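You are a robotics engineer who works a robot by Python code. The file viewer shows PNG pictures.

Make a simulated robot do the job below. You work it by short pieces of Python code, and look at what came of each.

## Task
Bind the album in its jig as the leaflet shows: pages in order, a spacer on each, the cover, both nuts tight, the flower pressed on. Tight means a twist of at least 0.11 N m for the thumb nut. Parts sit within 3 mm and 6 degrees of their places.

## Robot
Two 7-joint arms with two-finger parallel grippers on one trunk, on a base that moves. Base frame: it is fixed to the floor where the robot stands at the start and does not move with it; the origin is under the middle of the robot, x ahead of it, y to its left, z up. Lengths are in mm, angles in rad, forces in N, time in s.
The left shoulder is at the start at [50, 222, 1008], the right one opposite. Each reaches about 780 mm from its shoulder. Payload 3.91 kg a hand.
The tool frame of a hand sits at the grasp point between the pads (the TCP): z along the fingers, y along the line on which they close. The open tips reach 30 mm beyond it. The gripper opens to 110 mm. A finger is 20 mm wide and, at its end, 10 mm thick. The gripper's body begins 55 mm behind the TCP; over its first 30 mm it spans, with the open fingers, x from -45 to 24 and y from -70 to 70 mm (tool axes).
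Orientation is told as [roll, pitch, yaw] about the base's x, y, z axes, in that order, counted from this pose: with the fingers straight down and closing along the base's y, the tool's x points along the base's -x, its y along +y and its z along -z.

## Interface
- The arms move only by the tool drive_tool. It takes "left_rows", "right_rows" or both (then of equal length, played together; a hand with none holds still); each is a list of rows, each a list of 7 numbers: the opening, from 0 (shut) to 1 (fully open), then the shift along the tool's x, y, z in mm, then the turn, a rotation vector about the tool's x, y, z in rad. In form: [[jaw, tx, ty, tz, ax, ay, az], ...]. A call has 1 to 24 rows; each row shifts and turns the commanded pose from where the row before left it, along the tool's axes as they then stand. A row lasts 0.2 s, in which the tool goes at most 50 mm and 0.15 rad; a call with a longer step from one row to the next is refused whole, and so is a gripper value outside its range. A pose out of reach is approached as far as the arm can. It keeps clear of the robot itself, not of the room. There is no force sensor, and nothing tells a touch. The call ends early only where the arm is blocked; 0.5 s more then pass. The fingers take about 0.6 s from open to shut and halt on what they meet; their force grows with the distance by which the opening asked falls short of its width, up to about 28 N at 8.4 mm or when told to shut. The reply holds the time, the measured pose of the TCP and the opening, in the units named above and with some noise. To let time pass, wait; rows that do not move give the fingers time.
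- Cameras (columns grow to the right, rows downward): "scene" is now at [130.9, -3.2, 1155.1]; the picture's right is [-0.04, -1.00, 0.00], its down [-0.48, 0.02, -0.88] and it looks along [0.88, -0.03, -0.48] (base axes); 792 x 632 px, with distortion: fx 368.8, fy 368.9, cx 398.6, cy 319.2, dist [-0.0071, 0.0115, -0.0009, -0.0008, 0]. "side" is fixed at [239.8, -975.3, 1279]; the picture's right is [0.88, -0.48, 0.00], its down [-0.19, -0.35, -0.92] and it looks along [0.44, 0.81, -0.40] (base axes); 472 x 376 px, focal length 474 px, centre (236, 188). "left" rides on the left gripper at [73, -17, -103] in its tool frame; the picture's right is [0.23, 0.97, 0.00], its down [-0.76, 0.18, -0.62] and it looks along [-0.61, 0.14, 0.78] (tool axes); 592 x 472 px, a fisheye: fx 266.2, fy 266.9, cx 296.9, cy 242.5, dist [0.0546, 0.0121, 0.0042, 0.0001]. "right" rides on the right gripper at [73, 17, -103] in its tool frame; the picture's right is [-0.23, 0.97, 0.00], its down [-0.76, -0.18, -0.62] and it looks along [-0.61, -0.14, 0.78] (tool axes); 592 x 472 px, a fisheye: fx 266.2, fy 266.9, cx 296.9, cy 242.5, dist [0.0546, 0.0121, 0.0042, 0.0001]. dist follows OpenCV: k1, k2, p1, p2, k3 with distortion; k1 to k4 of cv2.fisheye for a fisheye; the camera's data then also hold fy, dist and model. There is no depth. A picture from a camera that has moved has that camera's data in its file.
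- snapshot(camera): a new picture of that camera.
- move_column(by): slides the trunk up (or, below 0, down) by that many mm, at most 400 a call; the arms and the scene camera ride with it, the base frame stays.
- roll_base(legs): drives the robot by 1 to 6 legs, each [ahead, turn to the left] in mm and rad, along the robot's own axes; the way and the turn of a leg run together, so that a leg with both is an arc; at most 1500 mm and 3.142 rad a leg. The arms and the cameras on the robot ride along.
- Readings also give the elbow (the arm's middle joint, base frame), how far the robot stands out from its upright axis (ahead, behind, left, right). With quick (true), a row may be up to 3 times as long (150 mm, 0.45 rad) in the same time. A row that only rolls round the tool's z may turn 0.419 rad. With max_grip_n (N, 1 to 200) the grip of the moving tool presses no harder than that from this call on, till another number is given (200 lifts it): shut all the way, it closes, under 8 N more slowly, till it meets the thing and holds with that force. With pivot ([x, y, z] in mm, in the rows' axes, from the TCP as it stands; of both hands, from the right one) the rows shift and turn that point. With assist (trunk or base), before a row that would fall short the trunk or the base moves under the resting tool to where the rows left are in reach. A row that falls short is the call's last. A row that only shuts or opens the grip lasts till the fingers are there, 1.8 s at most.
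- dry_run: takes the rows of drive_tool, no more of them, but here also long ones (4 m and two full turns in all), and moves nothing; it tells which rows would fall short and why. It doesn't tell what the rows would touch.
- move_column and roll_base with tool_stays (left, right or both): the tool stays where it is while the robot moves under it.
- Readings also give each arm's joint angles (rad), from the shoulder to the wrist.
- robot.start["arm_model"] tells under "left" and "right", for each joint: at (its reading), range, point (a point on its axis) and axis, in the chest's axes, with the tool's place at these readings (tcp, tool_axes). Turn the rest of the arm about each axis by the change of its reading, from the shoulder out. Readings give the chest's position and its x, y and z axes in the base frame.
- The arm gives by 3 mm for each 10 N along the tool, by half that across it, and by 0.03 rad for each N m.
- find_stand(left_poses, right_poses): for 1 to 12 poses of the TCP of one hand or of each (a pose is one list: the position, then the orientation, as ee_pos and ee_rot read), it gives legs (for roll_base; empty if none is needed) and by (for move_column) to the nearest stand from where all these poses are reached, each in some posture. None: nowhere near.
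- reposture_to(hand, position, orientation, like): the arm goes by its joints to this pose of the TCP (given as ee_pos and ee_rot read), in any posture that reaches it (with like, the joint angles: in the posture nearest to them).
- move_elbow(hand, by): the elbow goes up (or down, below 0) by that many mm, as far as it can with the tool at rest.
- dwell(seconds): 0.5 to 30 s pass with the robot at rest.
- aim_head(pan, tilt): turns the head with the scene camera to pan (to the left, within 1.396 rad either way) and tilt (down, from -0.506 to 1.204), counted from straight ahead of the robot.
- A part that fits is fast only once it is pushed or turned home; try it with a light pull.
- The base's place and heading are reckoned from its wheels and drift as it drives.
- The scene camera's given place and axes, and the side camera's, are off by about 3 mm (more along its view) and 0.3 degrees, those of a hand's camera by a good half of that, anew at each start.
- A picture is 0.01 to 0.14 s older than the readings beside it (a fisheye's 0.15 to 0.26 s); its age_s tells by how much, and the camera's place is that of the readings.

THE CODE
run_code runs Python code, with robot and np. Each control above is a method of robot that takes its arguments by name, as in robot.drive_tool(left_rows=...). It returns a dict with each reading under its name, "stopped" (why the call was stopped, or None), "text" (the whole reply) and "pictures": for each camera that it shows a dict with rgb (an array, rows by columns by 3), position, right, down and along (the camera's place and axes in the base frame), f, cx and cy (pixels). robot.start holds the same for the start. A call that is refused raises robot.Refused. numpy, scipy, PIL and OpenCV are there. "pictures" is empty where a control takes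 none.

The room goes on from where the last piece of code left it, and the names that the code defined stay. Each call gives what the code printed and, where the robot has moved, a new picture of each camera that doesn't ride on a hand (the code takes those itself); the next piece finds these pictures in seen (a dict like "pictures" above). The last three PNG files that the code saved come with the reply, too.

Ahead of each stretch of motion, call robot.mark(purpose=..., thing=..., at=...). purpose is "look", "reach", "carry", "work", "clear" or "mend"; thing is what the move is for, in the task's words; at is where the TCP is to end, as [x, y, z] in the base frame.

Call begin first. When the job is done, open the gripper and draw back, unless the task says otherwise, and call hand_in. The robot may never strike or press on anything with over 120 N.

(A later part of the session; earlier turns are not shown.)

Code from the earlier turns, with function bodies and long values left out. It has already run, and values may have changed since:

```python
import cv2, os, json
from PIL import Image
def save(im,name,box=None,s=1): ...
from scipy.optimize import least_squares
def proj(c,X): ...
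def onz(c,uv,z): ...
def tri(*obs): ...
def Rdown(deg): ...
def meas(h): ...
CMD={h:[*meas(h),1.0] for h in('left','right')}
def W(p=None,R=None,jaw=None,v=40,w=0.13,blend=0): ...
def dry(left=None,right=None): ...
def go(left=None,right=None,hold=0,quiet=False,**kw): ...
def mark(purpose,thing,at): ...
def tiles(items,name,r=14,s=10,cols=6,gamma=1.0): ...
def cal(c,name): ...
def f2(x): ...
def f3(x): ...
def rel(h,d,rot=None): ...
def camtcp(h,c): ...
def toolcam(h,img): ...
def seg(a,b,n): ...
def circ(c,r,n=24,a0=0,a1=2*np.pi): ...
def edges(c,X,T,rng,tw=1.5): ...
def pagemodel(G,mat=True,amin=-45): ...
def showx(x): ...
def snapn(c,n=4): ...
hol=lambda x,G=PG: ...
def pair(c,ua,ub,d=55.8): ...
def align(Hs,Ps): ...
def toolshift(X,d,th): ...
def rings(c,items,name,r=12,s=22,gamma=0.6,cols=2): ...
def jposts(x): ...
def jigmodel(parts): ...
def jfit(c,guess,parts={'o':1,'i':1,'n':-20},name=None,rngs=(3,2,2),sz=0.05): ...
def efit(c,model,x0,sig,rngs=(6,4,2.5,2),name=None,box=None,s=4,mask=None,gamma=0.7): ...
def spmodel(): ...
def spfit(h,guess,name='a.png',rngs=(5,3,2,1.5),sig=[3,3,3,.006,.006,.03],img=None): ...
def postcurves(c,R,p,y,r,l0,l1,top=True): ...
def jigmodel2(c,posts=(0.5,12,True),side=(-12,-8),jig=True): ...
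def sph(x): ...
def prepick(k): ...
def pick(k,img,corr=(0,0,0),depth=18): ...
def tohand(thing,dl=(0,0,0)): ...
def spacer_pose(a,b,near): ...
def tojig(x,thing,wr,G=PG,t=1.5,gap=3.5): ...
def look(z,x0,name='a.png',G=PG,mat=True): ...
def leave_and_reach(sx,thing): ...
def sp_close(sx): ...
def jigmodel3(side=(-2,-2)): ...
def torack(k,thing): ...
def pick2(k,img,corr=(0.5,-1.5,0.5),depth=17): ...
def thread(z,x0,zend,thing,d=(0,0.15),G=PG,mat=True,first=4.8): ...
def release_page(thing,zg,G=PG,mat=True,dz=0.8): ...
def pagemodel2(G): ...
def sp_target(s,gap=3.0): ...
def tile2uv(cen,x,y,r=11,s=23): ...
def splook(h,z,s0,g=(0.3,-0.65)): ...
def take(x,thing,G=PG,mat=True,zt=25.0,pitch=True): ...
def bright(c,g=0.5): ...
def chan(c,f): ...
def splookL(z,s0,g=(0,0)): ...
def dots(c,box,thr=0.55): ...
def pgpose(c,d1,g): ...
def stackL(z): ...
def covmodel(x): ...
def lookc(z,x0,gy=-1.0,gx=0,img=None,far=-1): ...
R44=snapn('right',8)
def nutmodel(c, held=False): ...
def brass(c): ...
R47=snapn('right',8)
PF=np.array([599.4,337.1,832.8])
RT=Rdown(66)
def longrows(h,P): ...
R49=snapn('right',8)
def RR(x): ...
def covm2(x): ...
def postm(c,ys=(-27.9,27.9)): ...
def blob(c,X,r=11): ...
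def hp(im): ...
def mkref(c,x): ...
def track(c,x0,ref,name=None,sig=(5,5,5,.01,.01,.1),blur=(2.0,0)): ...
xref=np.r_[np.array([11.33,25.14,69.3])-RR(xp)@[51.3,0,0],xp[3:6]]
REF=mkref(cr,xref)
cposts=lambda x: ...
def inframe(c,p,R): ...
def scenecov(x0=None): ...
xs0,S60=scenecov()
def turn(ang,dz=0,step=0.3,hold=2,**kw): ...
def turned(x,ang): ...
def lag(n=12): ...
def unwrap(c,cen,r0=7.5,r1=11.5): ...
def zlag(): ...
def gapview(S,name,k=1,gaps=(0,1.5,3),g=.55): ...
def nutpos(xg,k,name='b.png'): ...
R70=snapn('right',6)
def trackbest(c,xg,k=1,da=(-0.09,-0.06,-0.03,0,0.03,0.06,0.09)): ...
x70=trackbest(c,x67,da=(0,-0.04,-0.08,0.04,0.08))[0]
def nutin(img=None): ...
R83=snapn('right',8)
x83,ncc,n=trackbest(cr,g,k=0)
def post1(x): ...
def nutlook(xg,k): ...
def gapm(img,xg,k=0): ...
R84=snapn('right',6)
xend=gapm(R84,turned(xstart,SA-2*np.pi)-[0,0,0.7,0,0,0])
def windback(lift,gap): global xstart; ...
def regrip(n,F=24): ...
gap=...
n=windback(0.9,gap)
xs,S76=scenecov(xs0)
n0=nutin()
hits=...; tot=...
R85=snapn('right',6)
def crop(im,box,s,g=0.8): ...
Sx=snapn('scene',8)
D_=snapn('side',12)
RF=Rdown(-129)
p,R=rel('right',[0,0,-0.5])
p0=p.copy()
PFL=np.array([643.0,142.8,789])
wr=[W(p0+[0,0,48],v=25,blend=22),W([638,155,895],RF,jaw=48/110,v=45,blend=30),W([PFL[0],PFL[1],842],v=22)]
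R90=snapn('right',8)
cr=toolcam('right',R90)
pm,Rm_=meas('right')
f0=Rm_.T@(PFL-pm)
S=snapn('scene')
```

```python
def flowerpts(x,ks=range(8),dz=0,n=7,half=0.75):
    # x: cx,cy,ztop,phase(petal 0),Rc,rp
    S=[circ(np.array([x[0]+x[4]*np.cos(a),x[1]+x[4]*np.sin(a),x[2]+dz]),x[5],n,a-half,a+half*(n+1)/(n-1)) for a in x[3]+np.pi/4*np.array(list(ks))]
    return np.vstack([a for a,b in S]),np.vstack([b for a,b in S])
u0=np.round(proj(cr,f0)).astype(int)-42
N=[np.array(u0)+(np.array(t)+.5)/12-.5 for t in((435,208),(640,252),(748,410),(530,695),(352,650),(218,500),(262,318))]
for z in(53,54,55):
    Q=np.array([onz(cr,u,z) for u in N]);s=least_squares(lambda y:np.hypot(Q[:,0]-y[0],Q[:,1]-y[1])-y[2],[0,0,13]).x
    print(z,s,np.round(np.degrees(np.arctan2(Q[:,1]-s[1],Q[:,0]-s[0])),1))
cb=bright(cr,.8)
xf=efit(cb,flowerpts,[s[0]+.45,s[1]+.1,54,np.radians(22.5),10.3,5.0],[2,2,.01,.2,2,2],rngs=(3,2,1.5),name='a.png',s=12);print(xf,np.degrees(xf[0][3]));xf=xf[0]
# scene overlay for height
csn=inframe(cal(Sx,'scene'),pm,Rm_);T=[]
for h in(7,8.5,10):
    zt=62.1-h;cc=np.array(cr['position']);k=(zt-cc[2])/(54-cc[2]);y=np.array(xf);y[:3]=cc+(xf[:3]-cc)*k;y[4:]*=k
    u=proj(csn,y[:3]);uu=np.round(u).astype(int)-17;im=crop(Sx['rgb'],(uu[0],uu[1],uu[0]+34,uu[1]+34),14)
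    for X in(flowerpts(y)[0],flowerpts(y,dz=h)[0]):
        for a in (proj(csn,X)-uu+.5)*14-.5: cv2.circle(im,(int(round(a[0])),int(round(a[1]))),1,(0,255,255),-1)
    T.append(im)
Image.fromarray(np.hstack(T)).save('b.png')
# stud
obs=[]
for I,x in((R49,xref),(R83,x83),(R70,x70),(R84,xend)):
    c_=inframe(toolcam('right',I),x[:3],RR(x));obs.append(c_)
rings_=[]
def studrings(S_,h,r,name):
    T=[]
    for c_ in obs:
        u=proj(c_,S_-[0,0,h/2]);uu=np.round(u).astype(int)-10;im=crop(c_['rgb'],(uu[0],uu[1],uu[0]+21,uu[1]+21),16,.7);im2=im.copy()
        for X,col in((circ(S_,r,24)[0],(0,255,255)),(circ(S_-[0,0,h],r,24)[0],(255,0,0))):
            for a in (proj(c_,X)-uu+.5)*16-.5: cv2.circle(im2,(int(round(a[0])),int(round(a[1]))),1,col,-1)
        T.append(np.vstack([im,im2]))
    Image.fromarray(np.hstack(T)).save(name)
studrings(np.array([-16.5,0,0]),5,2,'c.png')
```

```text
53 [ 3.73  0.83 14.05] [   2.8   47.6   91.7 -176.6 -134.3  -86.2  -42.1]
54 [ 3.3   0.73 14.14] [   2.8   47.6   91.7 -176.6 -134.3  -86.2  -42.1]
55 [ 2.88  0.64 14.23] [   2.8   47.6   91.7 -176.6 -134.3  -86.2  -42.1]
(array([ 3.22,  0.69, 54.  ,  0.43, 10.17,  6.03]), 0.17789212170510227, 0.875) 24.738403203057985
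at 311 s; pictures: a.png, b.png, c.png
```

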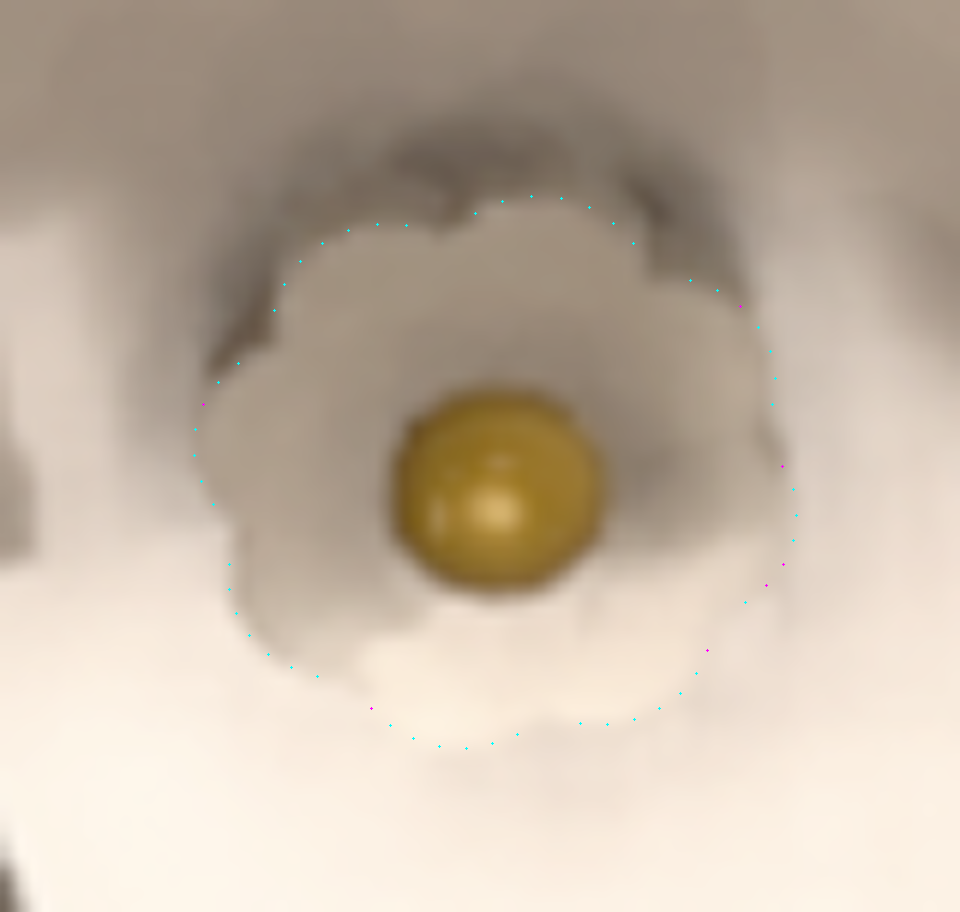

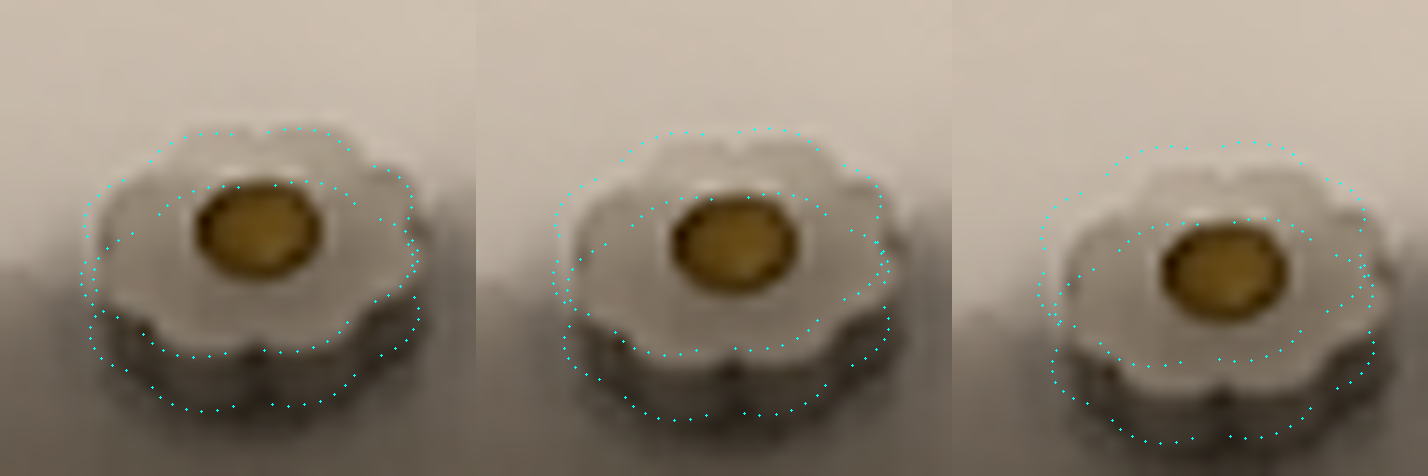

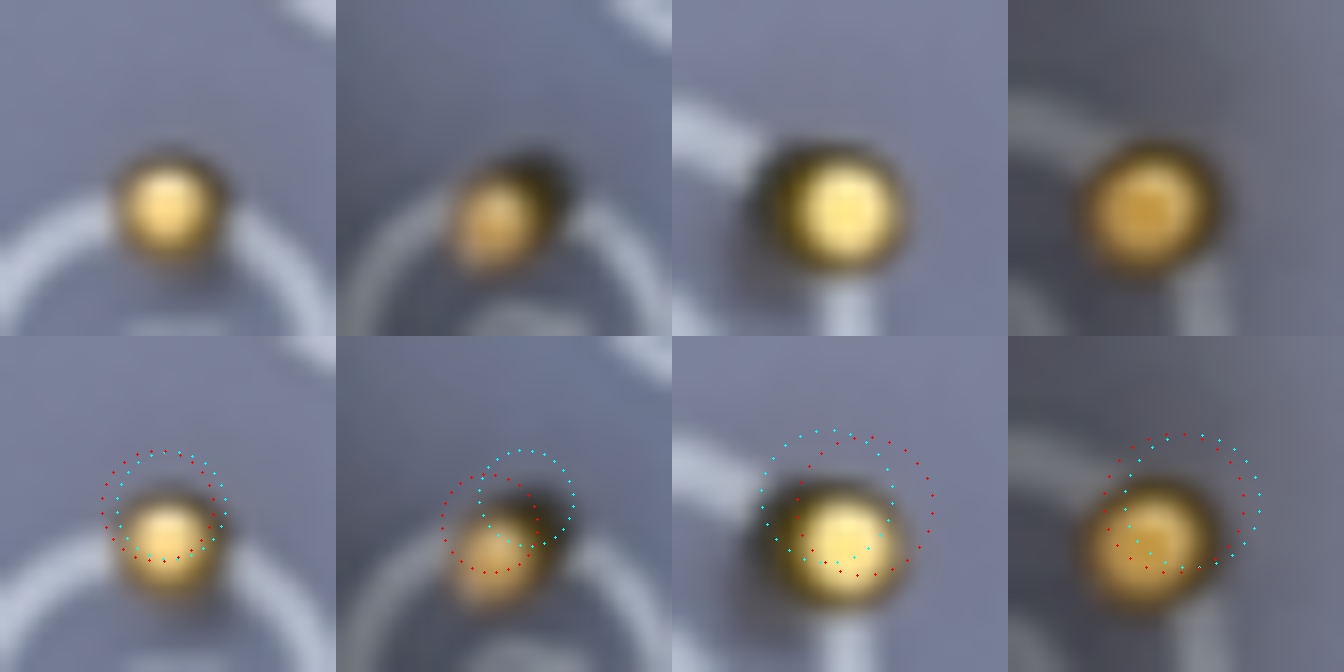

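```python
def covguess():
    pm,Rm_=meas('right');xs_,_=scenecov(xs0)
    Rb=RT@RR(xs_);pb_=RT@xs_[:3]+PF;Rt=Rm_.T@Rb
    return np.r_[Rm_.T@(pb_-pm),0,0,np.arctan2(Rt[1,0],Rt[0,0])]
g=covguess();r=track(cr,g,REF,sig=(5,5,5,.003,.003,.1),blur=(3,2,0));print(g,r,'table z by cover',r[0][2]+46.7)
d=np.array([2.8,0.7,30.0])
p,R=rel('right',d,[0,0,np.radians(2.2)])
go(right=[W(p,R,jaw=44/110,v=8)],hold=2)
R91=snapn('right',8);cr=toolcam('right',R91);cb=bright(cr,.8)
xf1=efit(cb,flowerpts,[0,0,25,np.radians(22.5),10.24,6.07],[3,3,3,.1,.01,.01],rngs=(5,4,3,2,1.5),name='a.png',s=10,box=(245,150,350,250));print(xf1,np.degrees(xf1[0][3]));xf1=xf1[0]
g=covguess();r=track(cr,g,REF,sig=(5,5,5,.003,.003,.1),blur=(3,2,0));print(g,r,'table z by cover',r[0][2]+46.7)
```

```text
scene: posts [542.71 339.03 832.7 ] [598.44 336.31 832.64] yaw deg 158.79 0.749 6644
[  65.4  -147.14   15.08    0.      0.     -0.63] (array([  68.09, -146.68,   15.61,    0.  ,   -0.  ,   -0.63]), np.float64(0.894), 6203) table z by cover 62.314270927097084
right pos [642.4 143.8 810.4] meas-cmd [-2.91 -0.74 -1.6 ] rot mrad [-2. -1.  5.] open 44.2 q [1.597, 0.588, -1.625, 1.662, -1.553, 1.531, 0.651] elb [603.5, -140.9, 1009.6]
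t 312.6 chest [169.0, 65.7, 1007.3]
(array([-0.46,  0.55, 24.36,  0.4 , 10.24,  6.07]), 0.13382321648629175, 0.9464285714285714) 22.838282198999515
scene: posts [542.67 339.01 832.7 ] [598.41 336.3  832.62] yaw deg 158.79 0.748 6681
[  59.03 -149.57  -16.02    0.      0.     -0.67] (array([  59.19, -148.99,  -15.13,   -0.  ,    0.  ,   -0.66]), np.float64(0.92), 4030) table z by cover 31.566815907531
at 313 s; pictures: scene, side, a.png
```

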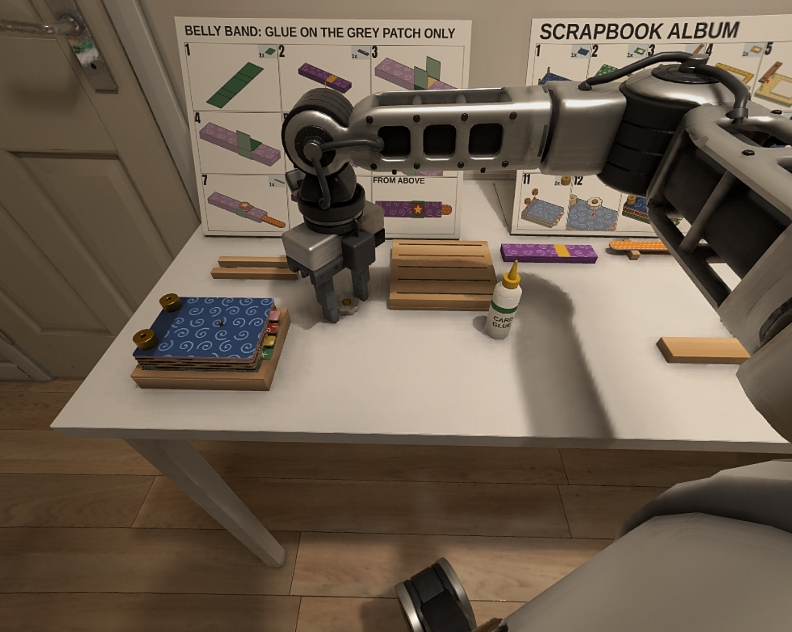

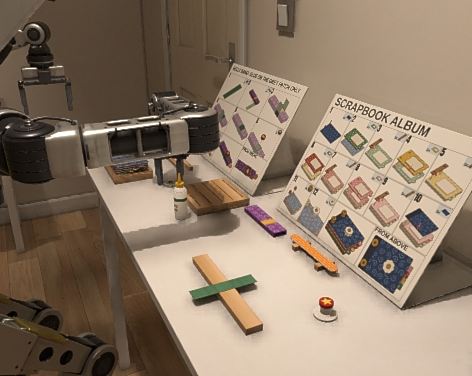

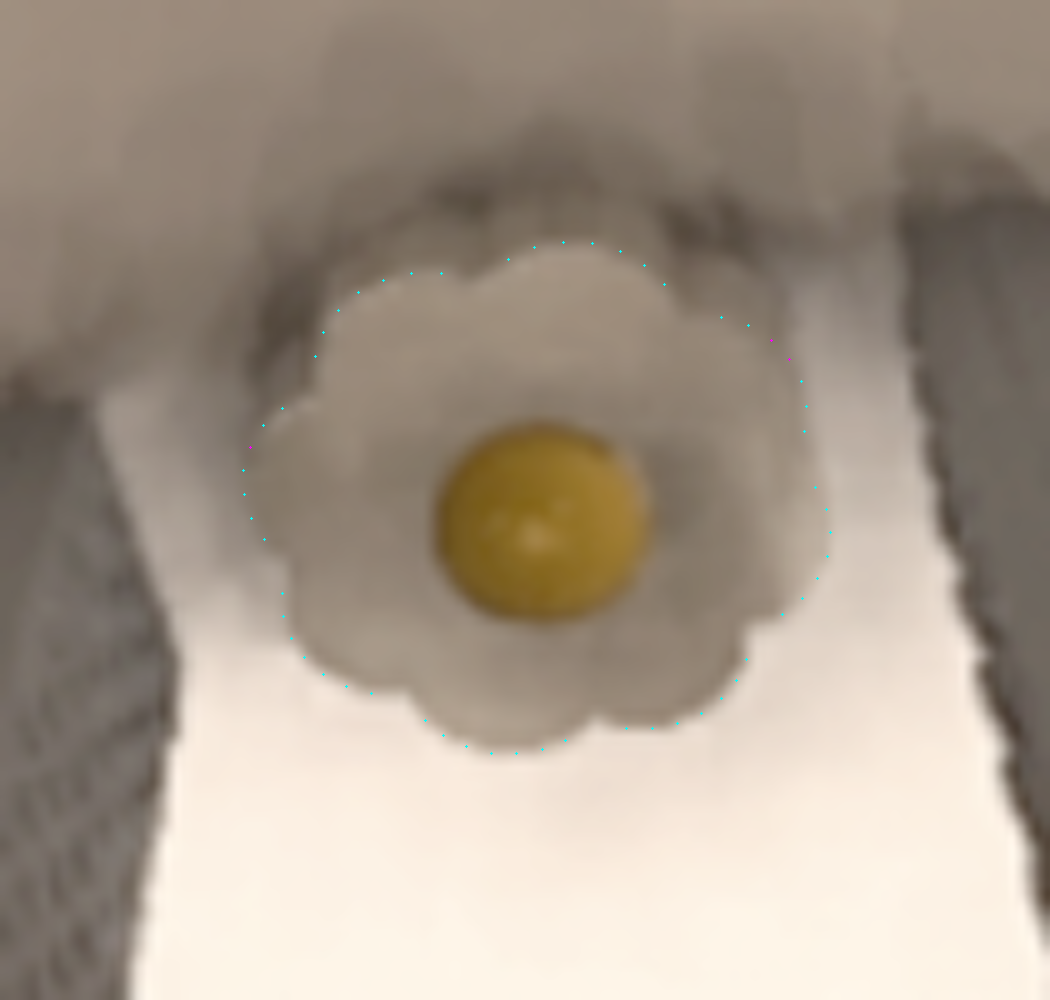

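```python
go(right=[W(jaw=0)],hold=2,max_grip_n=26)
R92=snapn('right',8);cr=toolcam('right',R92);cb=bright(cr,.8)
FK=(0,7,3,4,5)
xf2=efit(cb,lambda x:flowerpts(x,FK),[-.4,-.3,24.4,np.radians(22.5),10.24,6.07],[2,2,.2,.1,.01,.01],rngs=(3,2,1.5),name='a.png',s=10,box=(245,150,350,250));print(xf2,np.degrees(xf2[0][3]));xf2=xf2[0]
def dome(c,X,r=16):
    im=c['rgb'].astype(float);v=(im[...,0]-im[...,2])/(im[...,0]+im[...,2]+10);u=proj(c,X);yy,xx=np.indices(v.shape);d=np.hypot(xx-u[0],yy-u[1])
    bg=np.median(v[(d>r-2)&(d<r)]);top=np.median(v[(d>4)&(d<8)]);w=np.clip((v-bg)/(top-bg)*2-0.5,0,1)*(d<r);w[d<6]=1
    return np.array([(w*xx).sum(),(w*yy).sum()])/w.sum()
DZ=onz(cr,dome(cr,xf2[:3]-[0,0,.5]),xf2[2]-.5);print('dome',DZ)
x90=track(toolcam('right',R90),np.array([68.09,-146.68,15.61,0,0,-0.63]),REF,sig=(5,5,5,.003,.003,.1))[0]
obs.append(inframe(toolcam('right',R90),x90[:3],RR(x90)))
def tip(c,X):
    im=c['rgb'].astype(float);v=im[...,0]+im[...,1]-2*im[...,2];u=proj(c,X);yy,xx=np.indices(v.shape);k=np.hypot(xx-u[0],yy-u[1])<7
    w=np.clip(v-0.5*v[k].max(),0,None)*k;return np.array([(w*xx).sum(),(w*yy).sum()])/w.sum()
STUD,res=tri(*[(c_,tip(c_,np.array([-15.1,0,-5]))) for c_ in obs]);print(STUD,res)
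obs_=obs;obs=obs[1:];studrings(np.array([STUD[0],STUD[1],0]),-STUD[2],1.9,'c.png');obs=obs_
```

```text
right pos [642.2 144.1 810.9] meas-cmd [-3.11 -0.44 -1.1 ] rot mrad [-2. -1.  5.] open 29.9 q [1.599, 0.588, -1.625, 1.662, -1.552, 1.532, 0.651] elb [602.3, -141.2, 1012.2]
t 313.8 chest [169.0, 65.7, 1007.3]
(array([-0.81, -0.54, 24.28,  0.39, 10.24,  6.07]), 0.2124101678281707, 0.9714285714285714) 22.252153499998904
dome [-1.37 -0.61 23.78]
[-15.21   0.62  -4.35] [0.13, 0.39, 0.66, 0.09, 0.37]
at 314 s; pictures: scene, side, a.png, c.png
```

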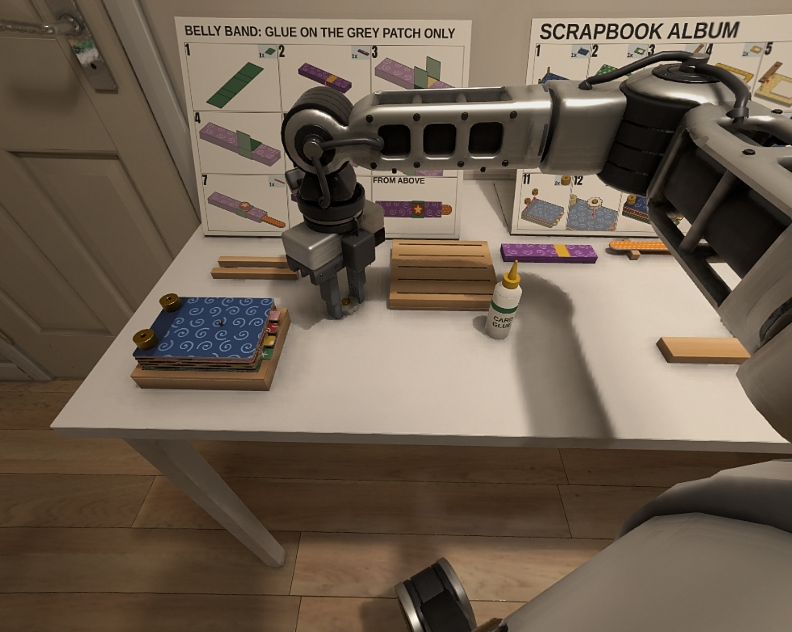

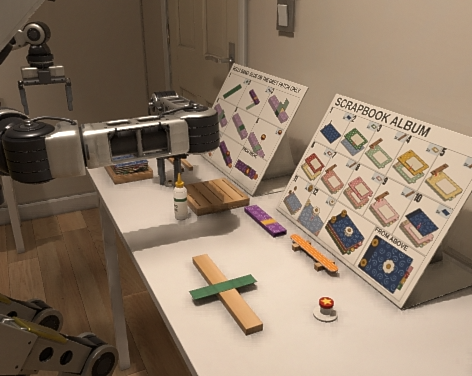

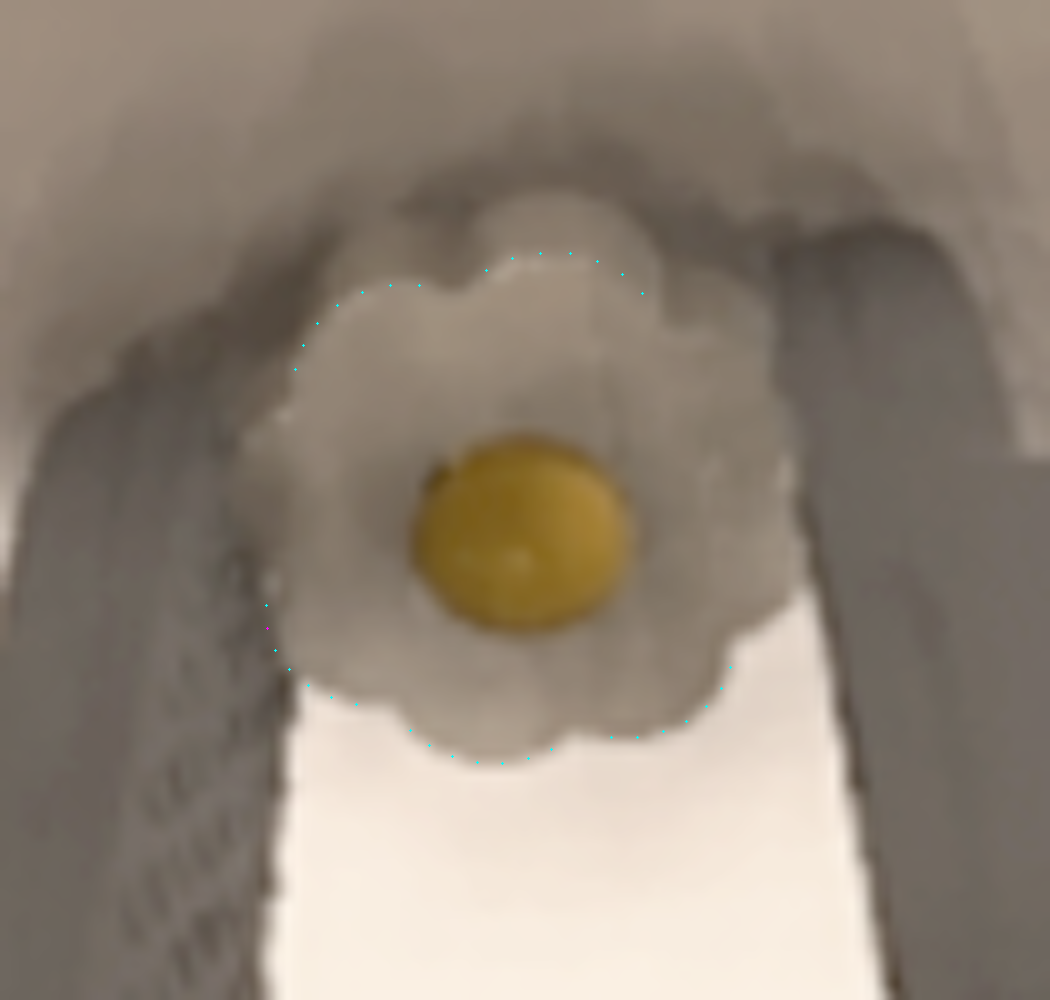

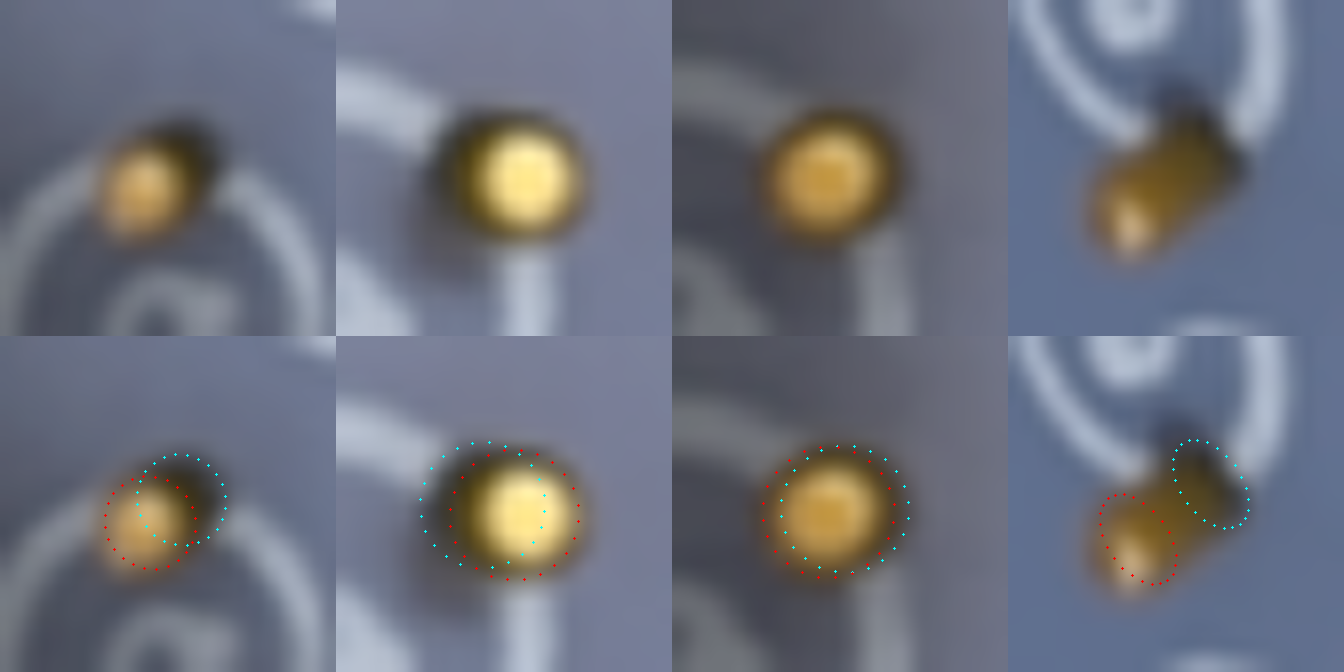

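```python
xs_,_=scenecov(xs0)
SB=RT@(xs_[:3]+RR(xs_)@np.array([-15.2,0.6,-5.0]))+PF;print('stud top',SB)
RS=Rdown(-115.5);FB=np.array([-0.85,-0.55,31.4])
pp=SB-RS@np.array([13.5,-0.5,55.0])
p0=CMD['right'][0]
wr=[W(p0+[0,0,80],v=28,blend=30),W(pp+[10,-18,10],RS,v=35,blend=12),W(pp,v=12)]
mark('carry','flower',SB+[0,0,26.4])
go(right=wr,hold=2)
R93=snapn('right',8);cr=toolcam('right',R93)
g=covguess();x93,ncc,n=track(cr,g,REF,sig=(5,5,5,.003,.003,.1),blur=(3,2,0));print(g,x93,ncc,n)
st=lambda x,S_:x[:3]+RR(x)@S_
Sp=st(x93,np.array([-15.2,0.6,0]));print('stud base',Sp)
rings(cr,[(Sp-[0,0,2.5],[(Sp,1.9,(0,255,255)),(Sp-[0,0,4.4],1.9,(255,0,0))])],'a.png',r=10,s=22)
save(bright(cr,.7)['rgb'],'b.png',(170,40,430,290),4)
xf3=efit(bright(cr,.8),lambda x:flowerpts(x,(3,4,5,2,6),half=.6),[-.85,-.55,24.3,np.radians(22.5),10.24,6.07],[2,2,.2,.1,.01,.01],rngs=(3,2,1.5),name='c.png',s=10,box=(245,150,350,250));print(xf3,np.degrees(xf3[0][3]))
print('dome',onz(cr,dome(cr,xf2[:3]-[0,0,.5]),xf2[2]-.5))
```

```text
scene: posts [542.67 339.01 832.7 ] [598.41 336.3  832.62] yaw deg 158.79 0.748 6681
stud top [567.9  271.2  831.09]
right pos [559.8 257.2 885. ] meas-cmd [-2.74 -1.6  -1.09] rot mrad [2. 0. 5.] open 29.9 q [1.71, 0.204, -1.525, 1.503, -1.44, 1.651, 0.613] elb [590.9, -29.1, 1048.3]
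t 316.3 chest [169.0, 65.7, 1007.3]
scene: posts [542.66 338.9  832.77] [598.39 336.18 832.68] yaw deg 158.8 0.575 4199
[29.7  -4.92 58.99  0.    0.   -0.39] [30.56 -5.35 59.68 -0.    0.   -0.39] 0.916 5636
stud base [16.73  0.98 59.71]
(array([-1.  , -0.46, 24.33,  0.4 , 10.24,  6.07]), 0.25225063150960114, 0.8) 22.92968676137566
dome [-1.27 -0.45 23.78]
at 316 s; pictures: scene, side, a.png, b.png, c.png
```

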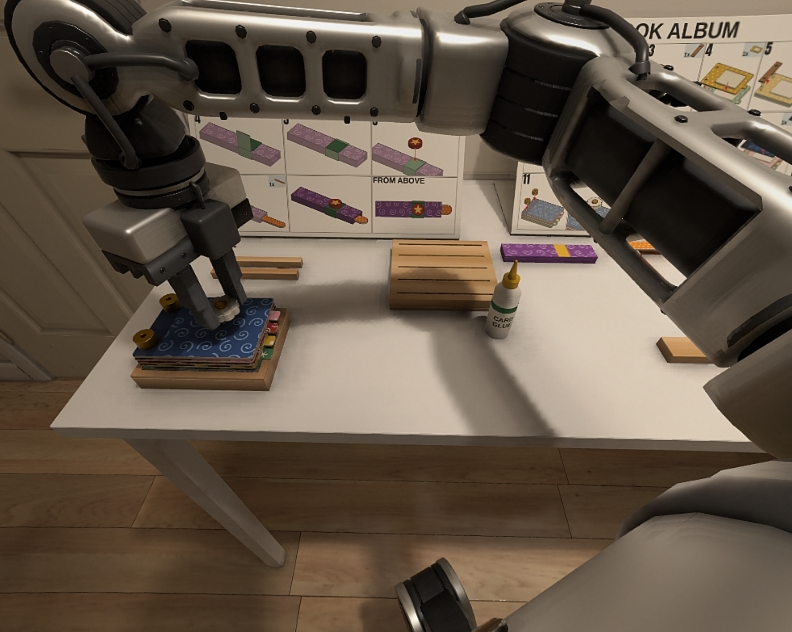

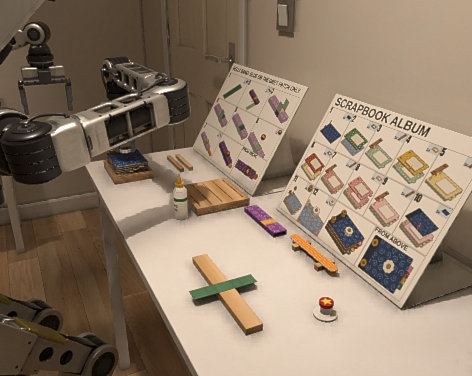

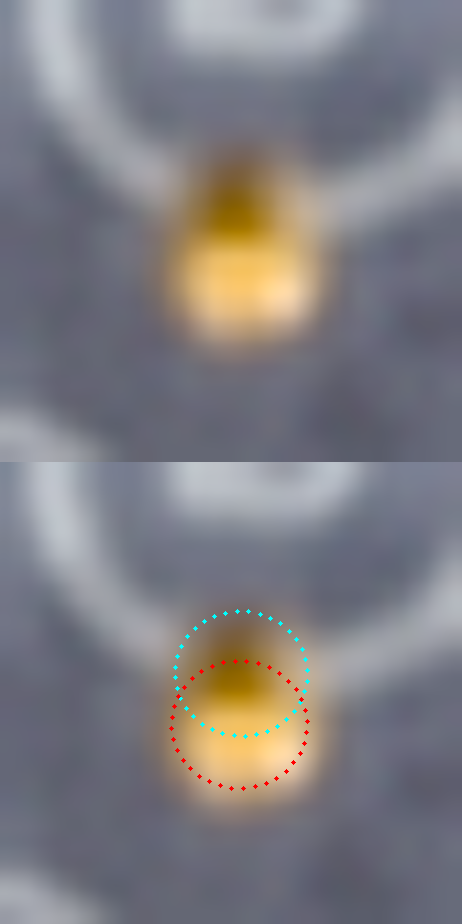

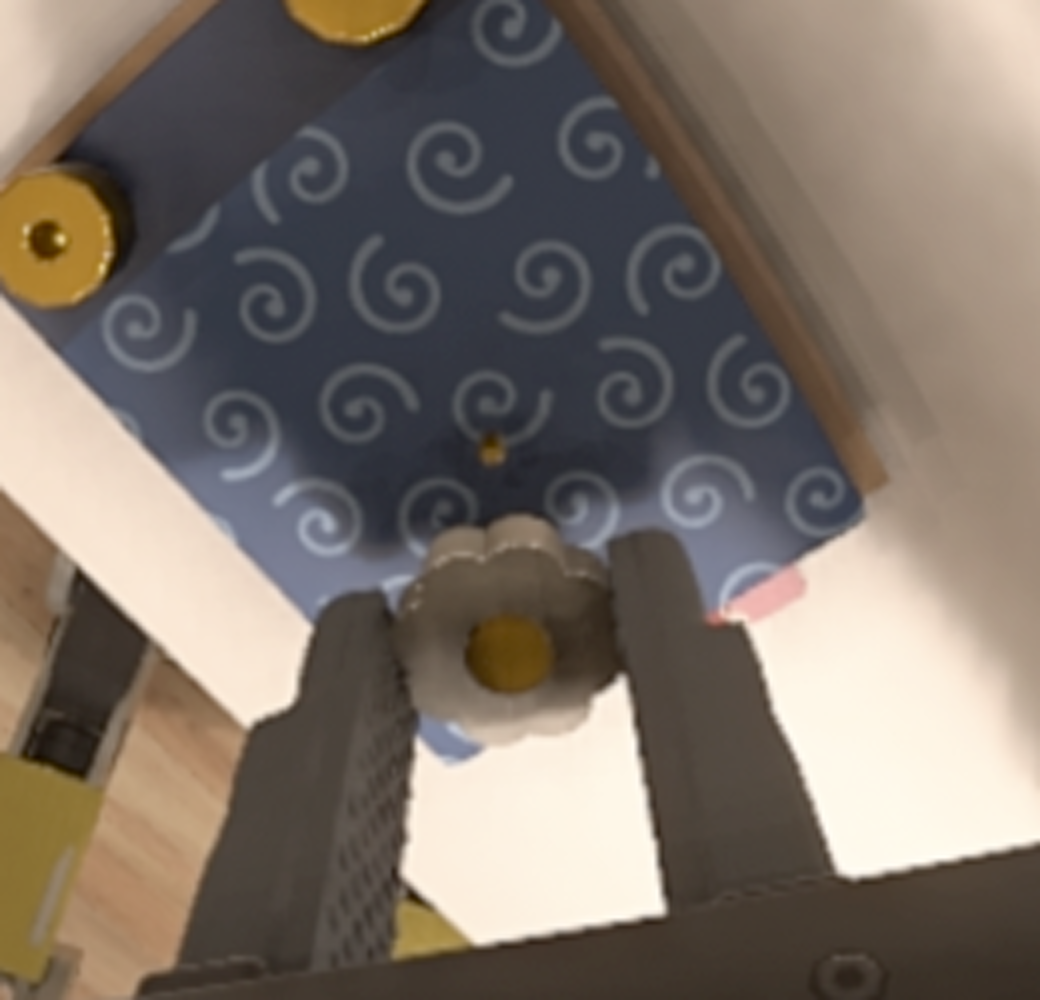

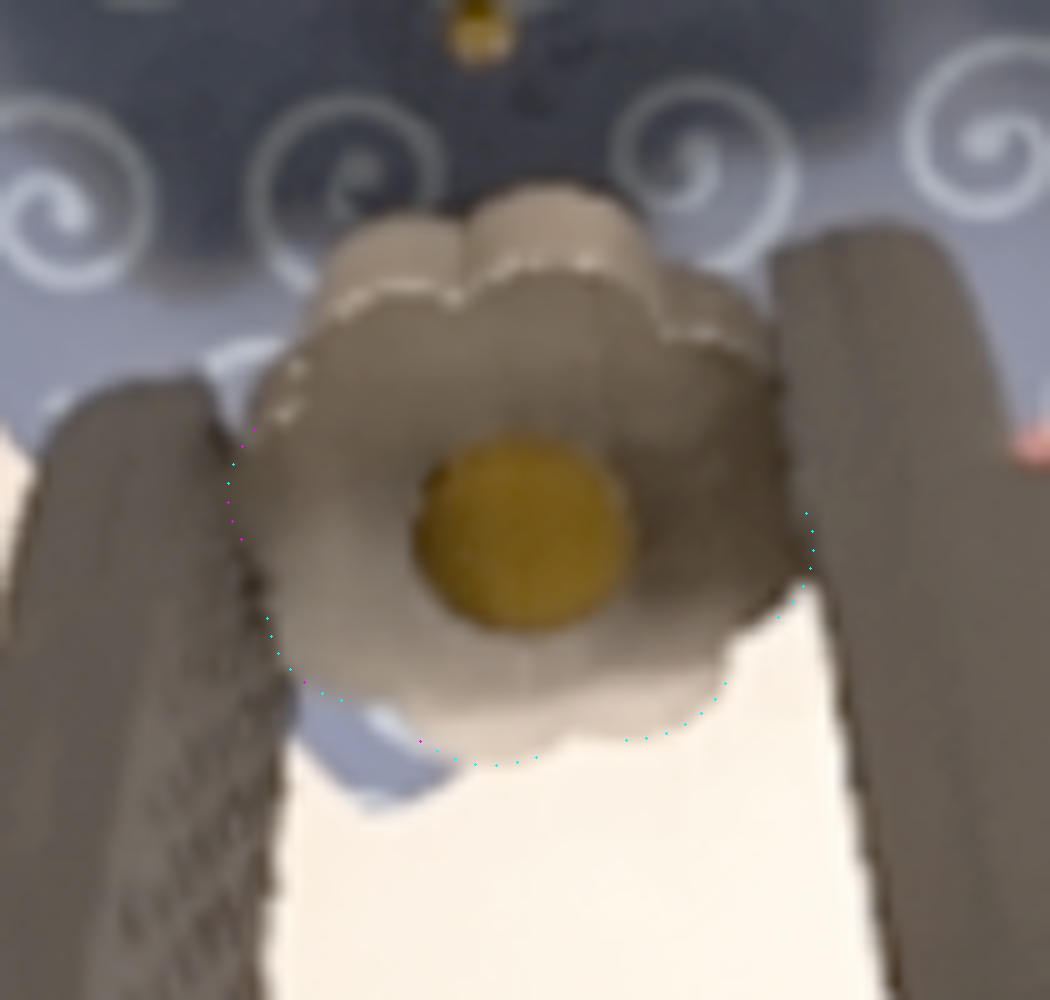

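```python
print(CMD['right'], meas('right'))
```

```text
[array([562.54, 258.8 , 886.09]), array([[ 0.43,  0.9 ,  0.  ],
       [ 0.9 , -0.43,  0.  ],
       [ 0.  ,  0.  , -1.  ]]), np.float64(0.0)] (array([559.8, 257.2, 885. ]), array([[ 0.43,  0.9 , -0.  ],
       [ 0.9 , -0.43,  0.  ],
       [ 0.  , -0.  , -1.  ]]))
at 316 s; pictures: none, as the robot has not moved
```

```python
c0=toolcam('right',snapn('right',4))
REF2=mkref(cr,x93)
print(track(c0,np.array(x93),REF2,sig=(5,5,5,.003,.003,.1),blur=(2,0)))
p,R=rel('right',[17.4,1.5,19.5])
mark('carry','flower',p+np.array([0,0,-9]))
p1,_=rel('right',[14,1.2,8])
go(right=[W(p1,R,0,v=12,blend=4),W(p,R,0,v=6)],hold=2,max_grip_n=26)
c1=toolcam('right',snapn('right',4))
xg=np.array(x93,float);xg[:3]-=[17.4,1.5,19.5]
SC=np.array([-15.2,0.6,0])
for ref in (REF2,REF):
    x1,n,k=track(c1,xg,ref,sig=(5,5,5,.003,.003,.1),blur=(3,2,0));print(x1,n,k,'stud',st(x1,SC))
print('stud before',st(np.array(x93),SC))
print('dome',onz(c1,dome(c1,xf2[:3]-[0,0,.5]),xf2[2]-.5))
save(c1['rgb'],'a.png',None,2)
```

```text
(array([30.56, -5.35, 59.68, -0.  ,  0.  , -0.39]), np.float64(1.0), 5639)
right pos [567.2 272.7 865.7] meas-cmd [-4.18 -1.16 -0.89] rot mrad [2. 0. 5.] open 29.9 q [1.677, 0.157, -1.552, 1.424, -1.473, 1.62, 0.576] elb [584.6, -16.1, 1038.0]
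t 317.8 chest [169.0, 65.7, 1007.3]
[13.65 -5.54 40.1  -0.    0.   -0.39] 0.786 4661 stud [-0.17  0.8  40.15]
[13.65 -5.55 40.03  0.   -0.   -0.39] 0.913 4080 stud [-0.17  0.8  40.03]
stud before [16.73  0.98 59.71]
dome [-1.23 -0.45 23.78]
at 318 s; pictures: scene, side, a.png
```

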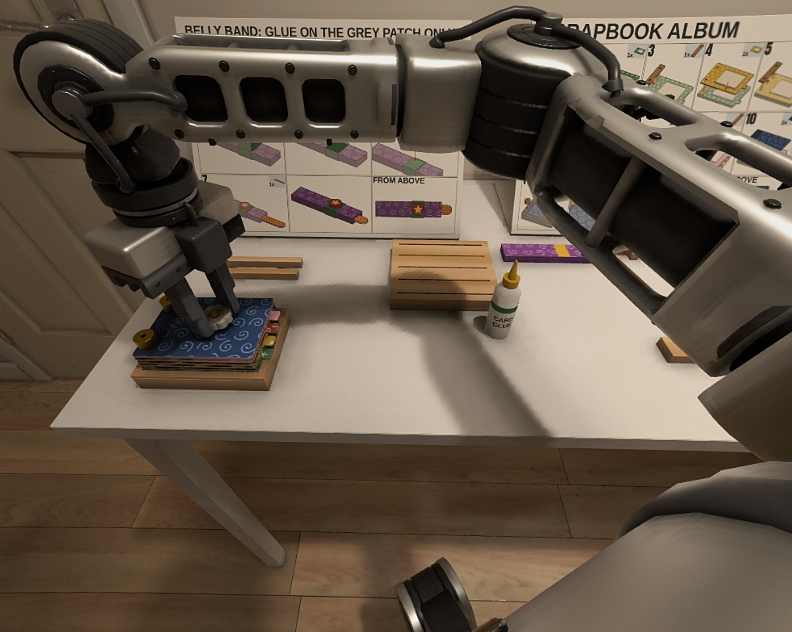

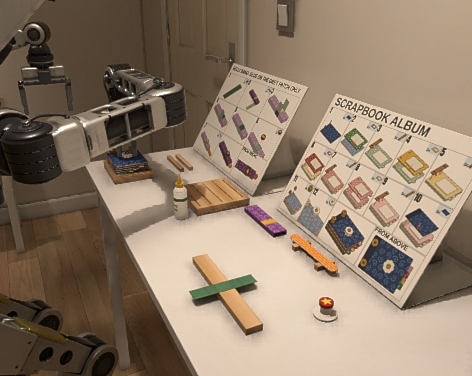

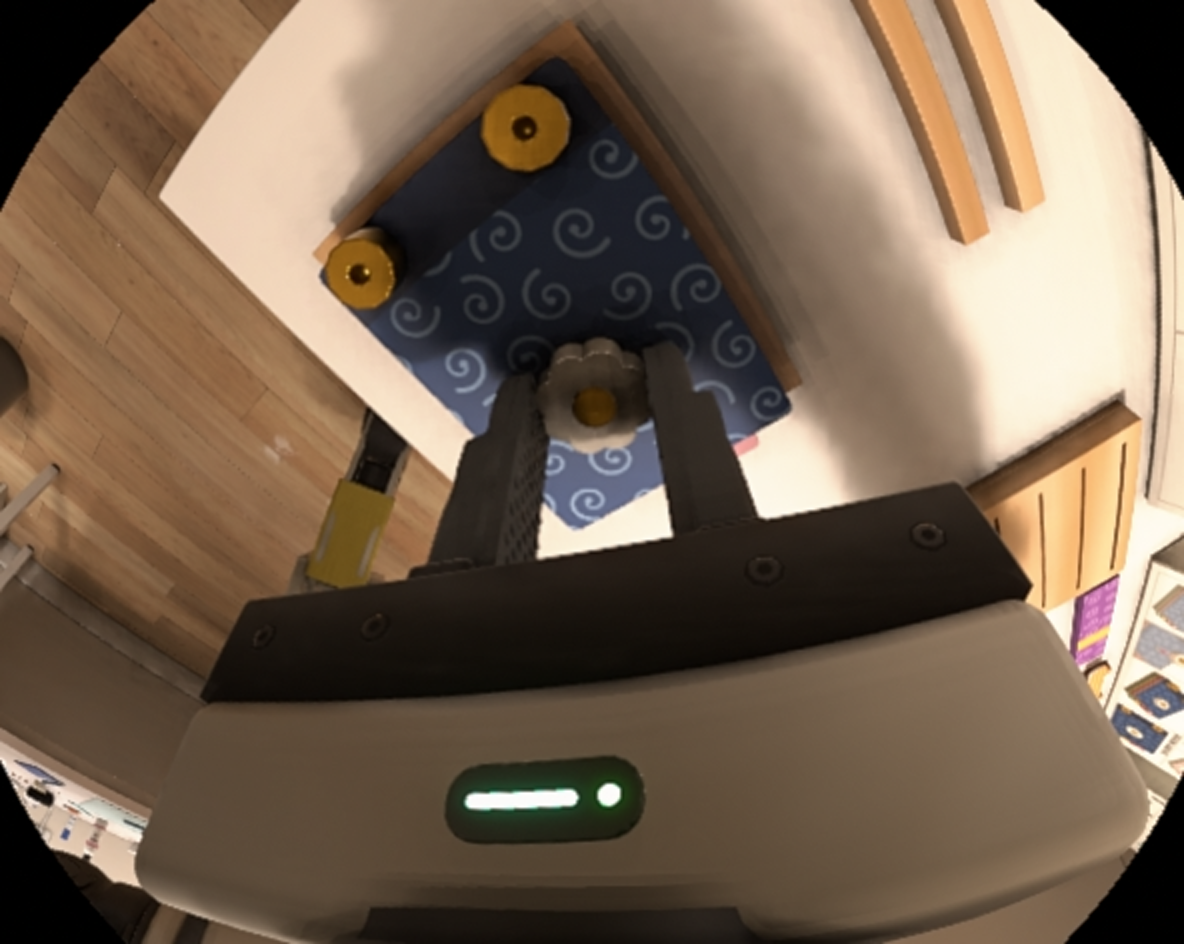

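```python
p,R=rel('right',[0.7,1.3,2.4])
go(right=[W(p,R,0,v=2)],hold=2,max_grip_n=26)
c2=toolcam('right',snapn('right',4))
REF3=mkref(c1,x1)
xg=x1.copy();xg[:3]-=[0.7,1.3,2.4]
for ref in (REF,REF3):
    x2,n,k=track(c2,xg,ref,sig=(5,5,5,.003,.003,.1),blur=(2,0));print(x2,n,k,'stud',st(x2,SC))
print('dome',onz(c2,dome(c2,xf2[:3]-[0,0,.5]),xf2[2]-.5))
```

```text
right pos [570.  272.6 863.6] meas-cmd [-2.86 -1.33 -0.59] rot mrad [2. 0. 5.] open 29.9 q [1.674, 0.159, -1.553, 1.419, -1.477, 1.616, 0.569] elb [587.9, -16.5, 1040.5]
t 318.7 chest [168.9, 65.7, 1007.3]
[12.63 -7.74 37.46  0.   -0.   -0.39] 0.902 4023 stud [-1.19 -1.39 37.44]
[12.64 -7.72 37.48 -0.   -0.   -0.39] 0.934 4595 stud [-1.18 -1.36 37.47]
dome [-1.24 -0.48 23.78]
at 319 s; pictures: scene, side
```

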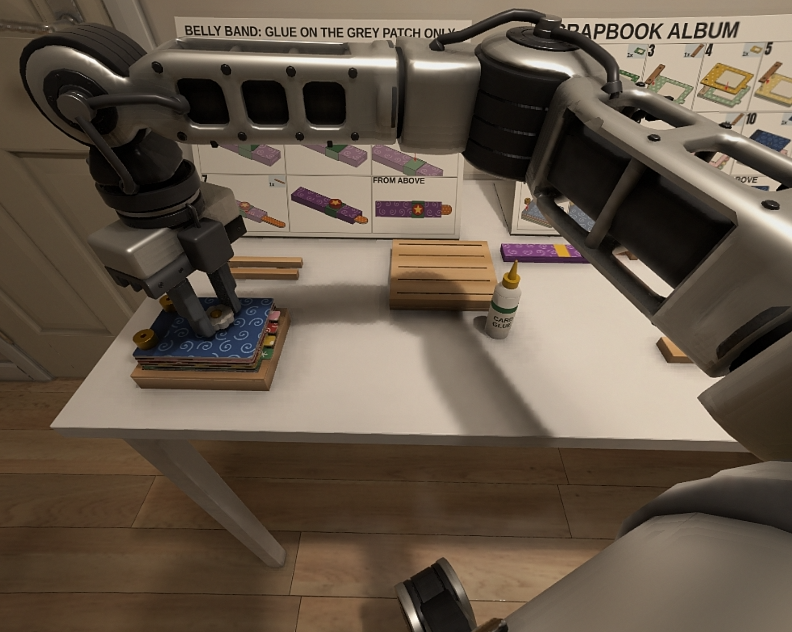

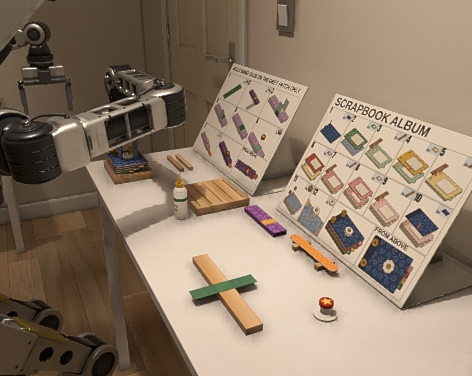

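```python
p,R=rel('right',[-0.2,-0.6,1.8])
go(right=[W(p,R,0,v=1.5)],hold=2,max_grip_n=26)
c3=toolcam('right',snapn('right',4))
xg=x2.copy();xg[:3]-=[-0.2,-0.6,1.8]
for ref in (REF,REF3):
    x3,n,k=track(c3,xg,ref,sig=(5,5,5,.003,.003,.1),blur=(2,0));print(x3,n,k,'stud',st(x3,SC))
print('dome',onz(c3,dome(c3,xf2[:3]-[0,0,.5]),xf2[2]-.5))
```

```text
right pos [569.6 272.6 862.6] meas-cmd [-2.63 -1.41  0.21] rot mrad [ 3. -0.  5.] open 29.9 q [1.672, 0.157, -1.555, 1.419, -1.478, 1.614, 0.571] elb [589.1, -15.6, 1036.3]
t 319.6 chest [168.9, 65.7, 1007.3]
[12.37 -6.73 37.32  0.   -0.   -0.39] 0.902 4029 stud [-1.45 -0.38 37.29]
[12.39 -6.71 37.34  0.   -0.   -0.39] 0.962 4608 stud [-1.43 -0.36 37.32]
dome [-1.25 -0.47 23.78]
at 320 s; pictures: scene, side
```

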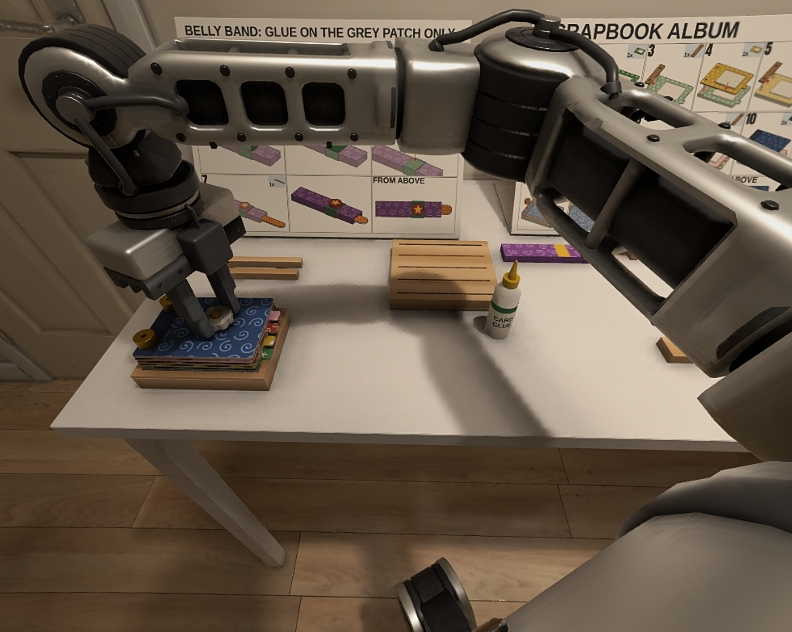

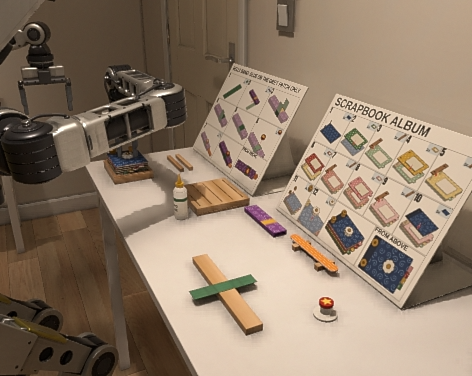

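```python
p,R=rel('right',[-0.2,0,6])
mark('work','flower',p)
go(right=[W(p,R,0,v=1.5)],hold=2,max_grip_n=26)
c4=toolcam('right',snapn('right',4))
xg=x3.copy();xg[:3]-=[-0.2,0,3]
for ref in (REF,REF3):
    x4,n,k=track(c4,xg,ref,sig=(5,5,5,.003,.003,.1),blur=(3,2,0));print(x4,n,k,'stud',st(x4,SC))
print('dome',onz(c4,dome(c4,xf2[:3]-[0,0,.5]),xf2[2]-.5))
save(bright(c4,2.0)['rgb'] if isinstance(bright(c4,2.0),dict) else bright(c4,2.0),'a.png',(200,100,400,280),5)
```

```text
right pos [569.6 273.  857. ] meas-cmd [-2.55 -0.83  0.61] rot mrad [-1.  0.  5.] open 29.9 q [1.663, 0.155, -1.56, 1.417, -1.484, 1.611, 0.571] elb [585.1, -15.4, 1031.3]
t 321.3 chest [168.9, 65.3, 1007.3]
[13.29 -6.48 31.98  0.   -0.   -0.4 ] 0.901 4086 stud [-0.51 -0.07 31.98]
[13.3  -6.45 31.95  0.    0.   -0.4 ] 0.917 4666 stud [-0.49 -0.04 31.96]
dome [-1.24 -0.46 23.78]
at 321 s; pictures: scene, side, a.png
```

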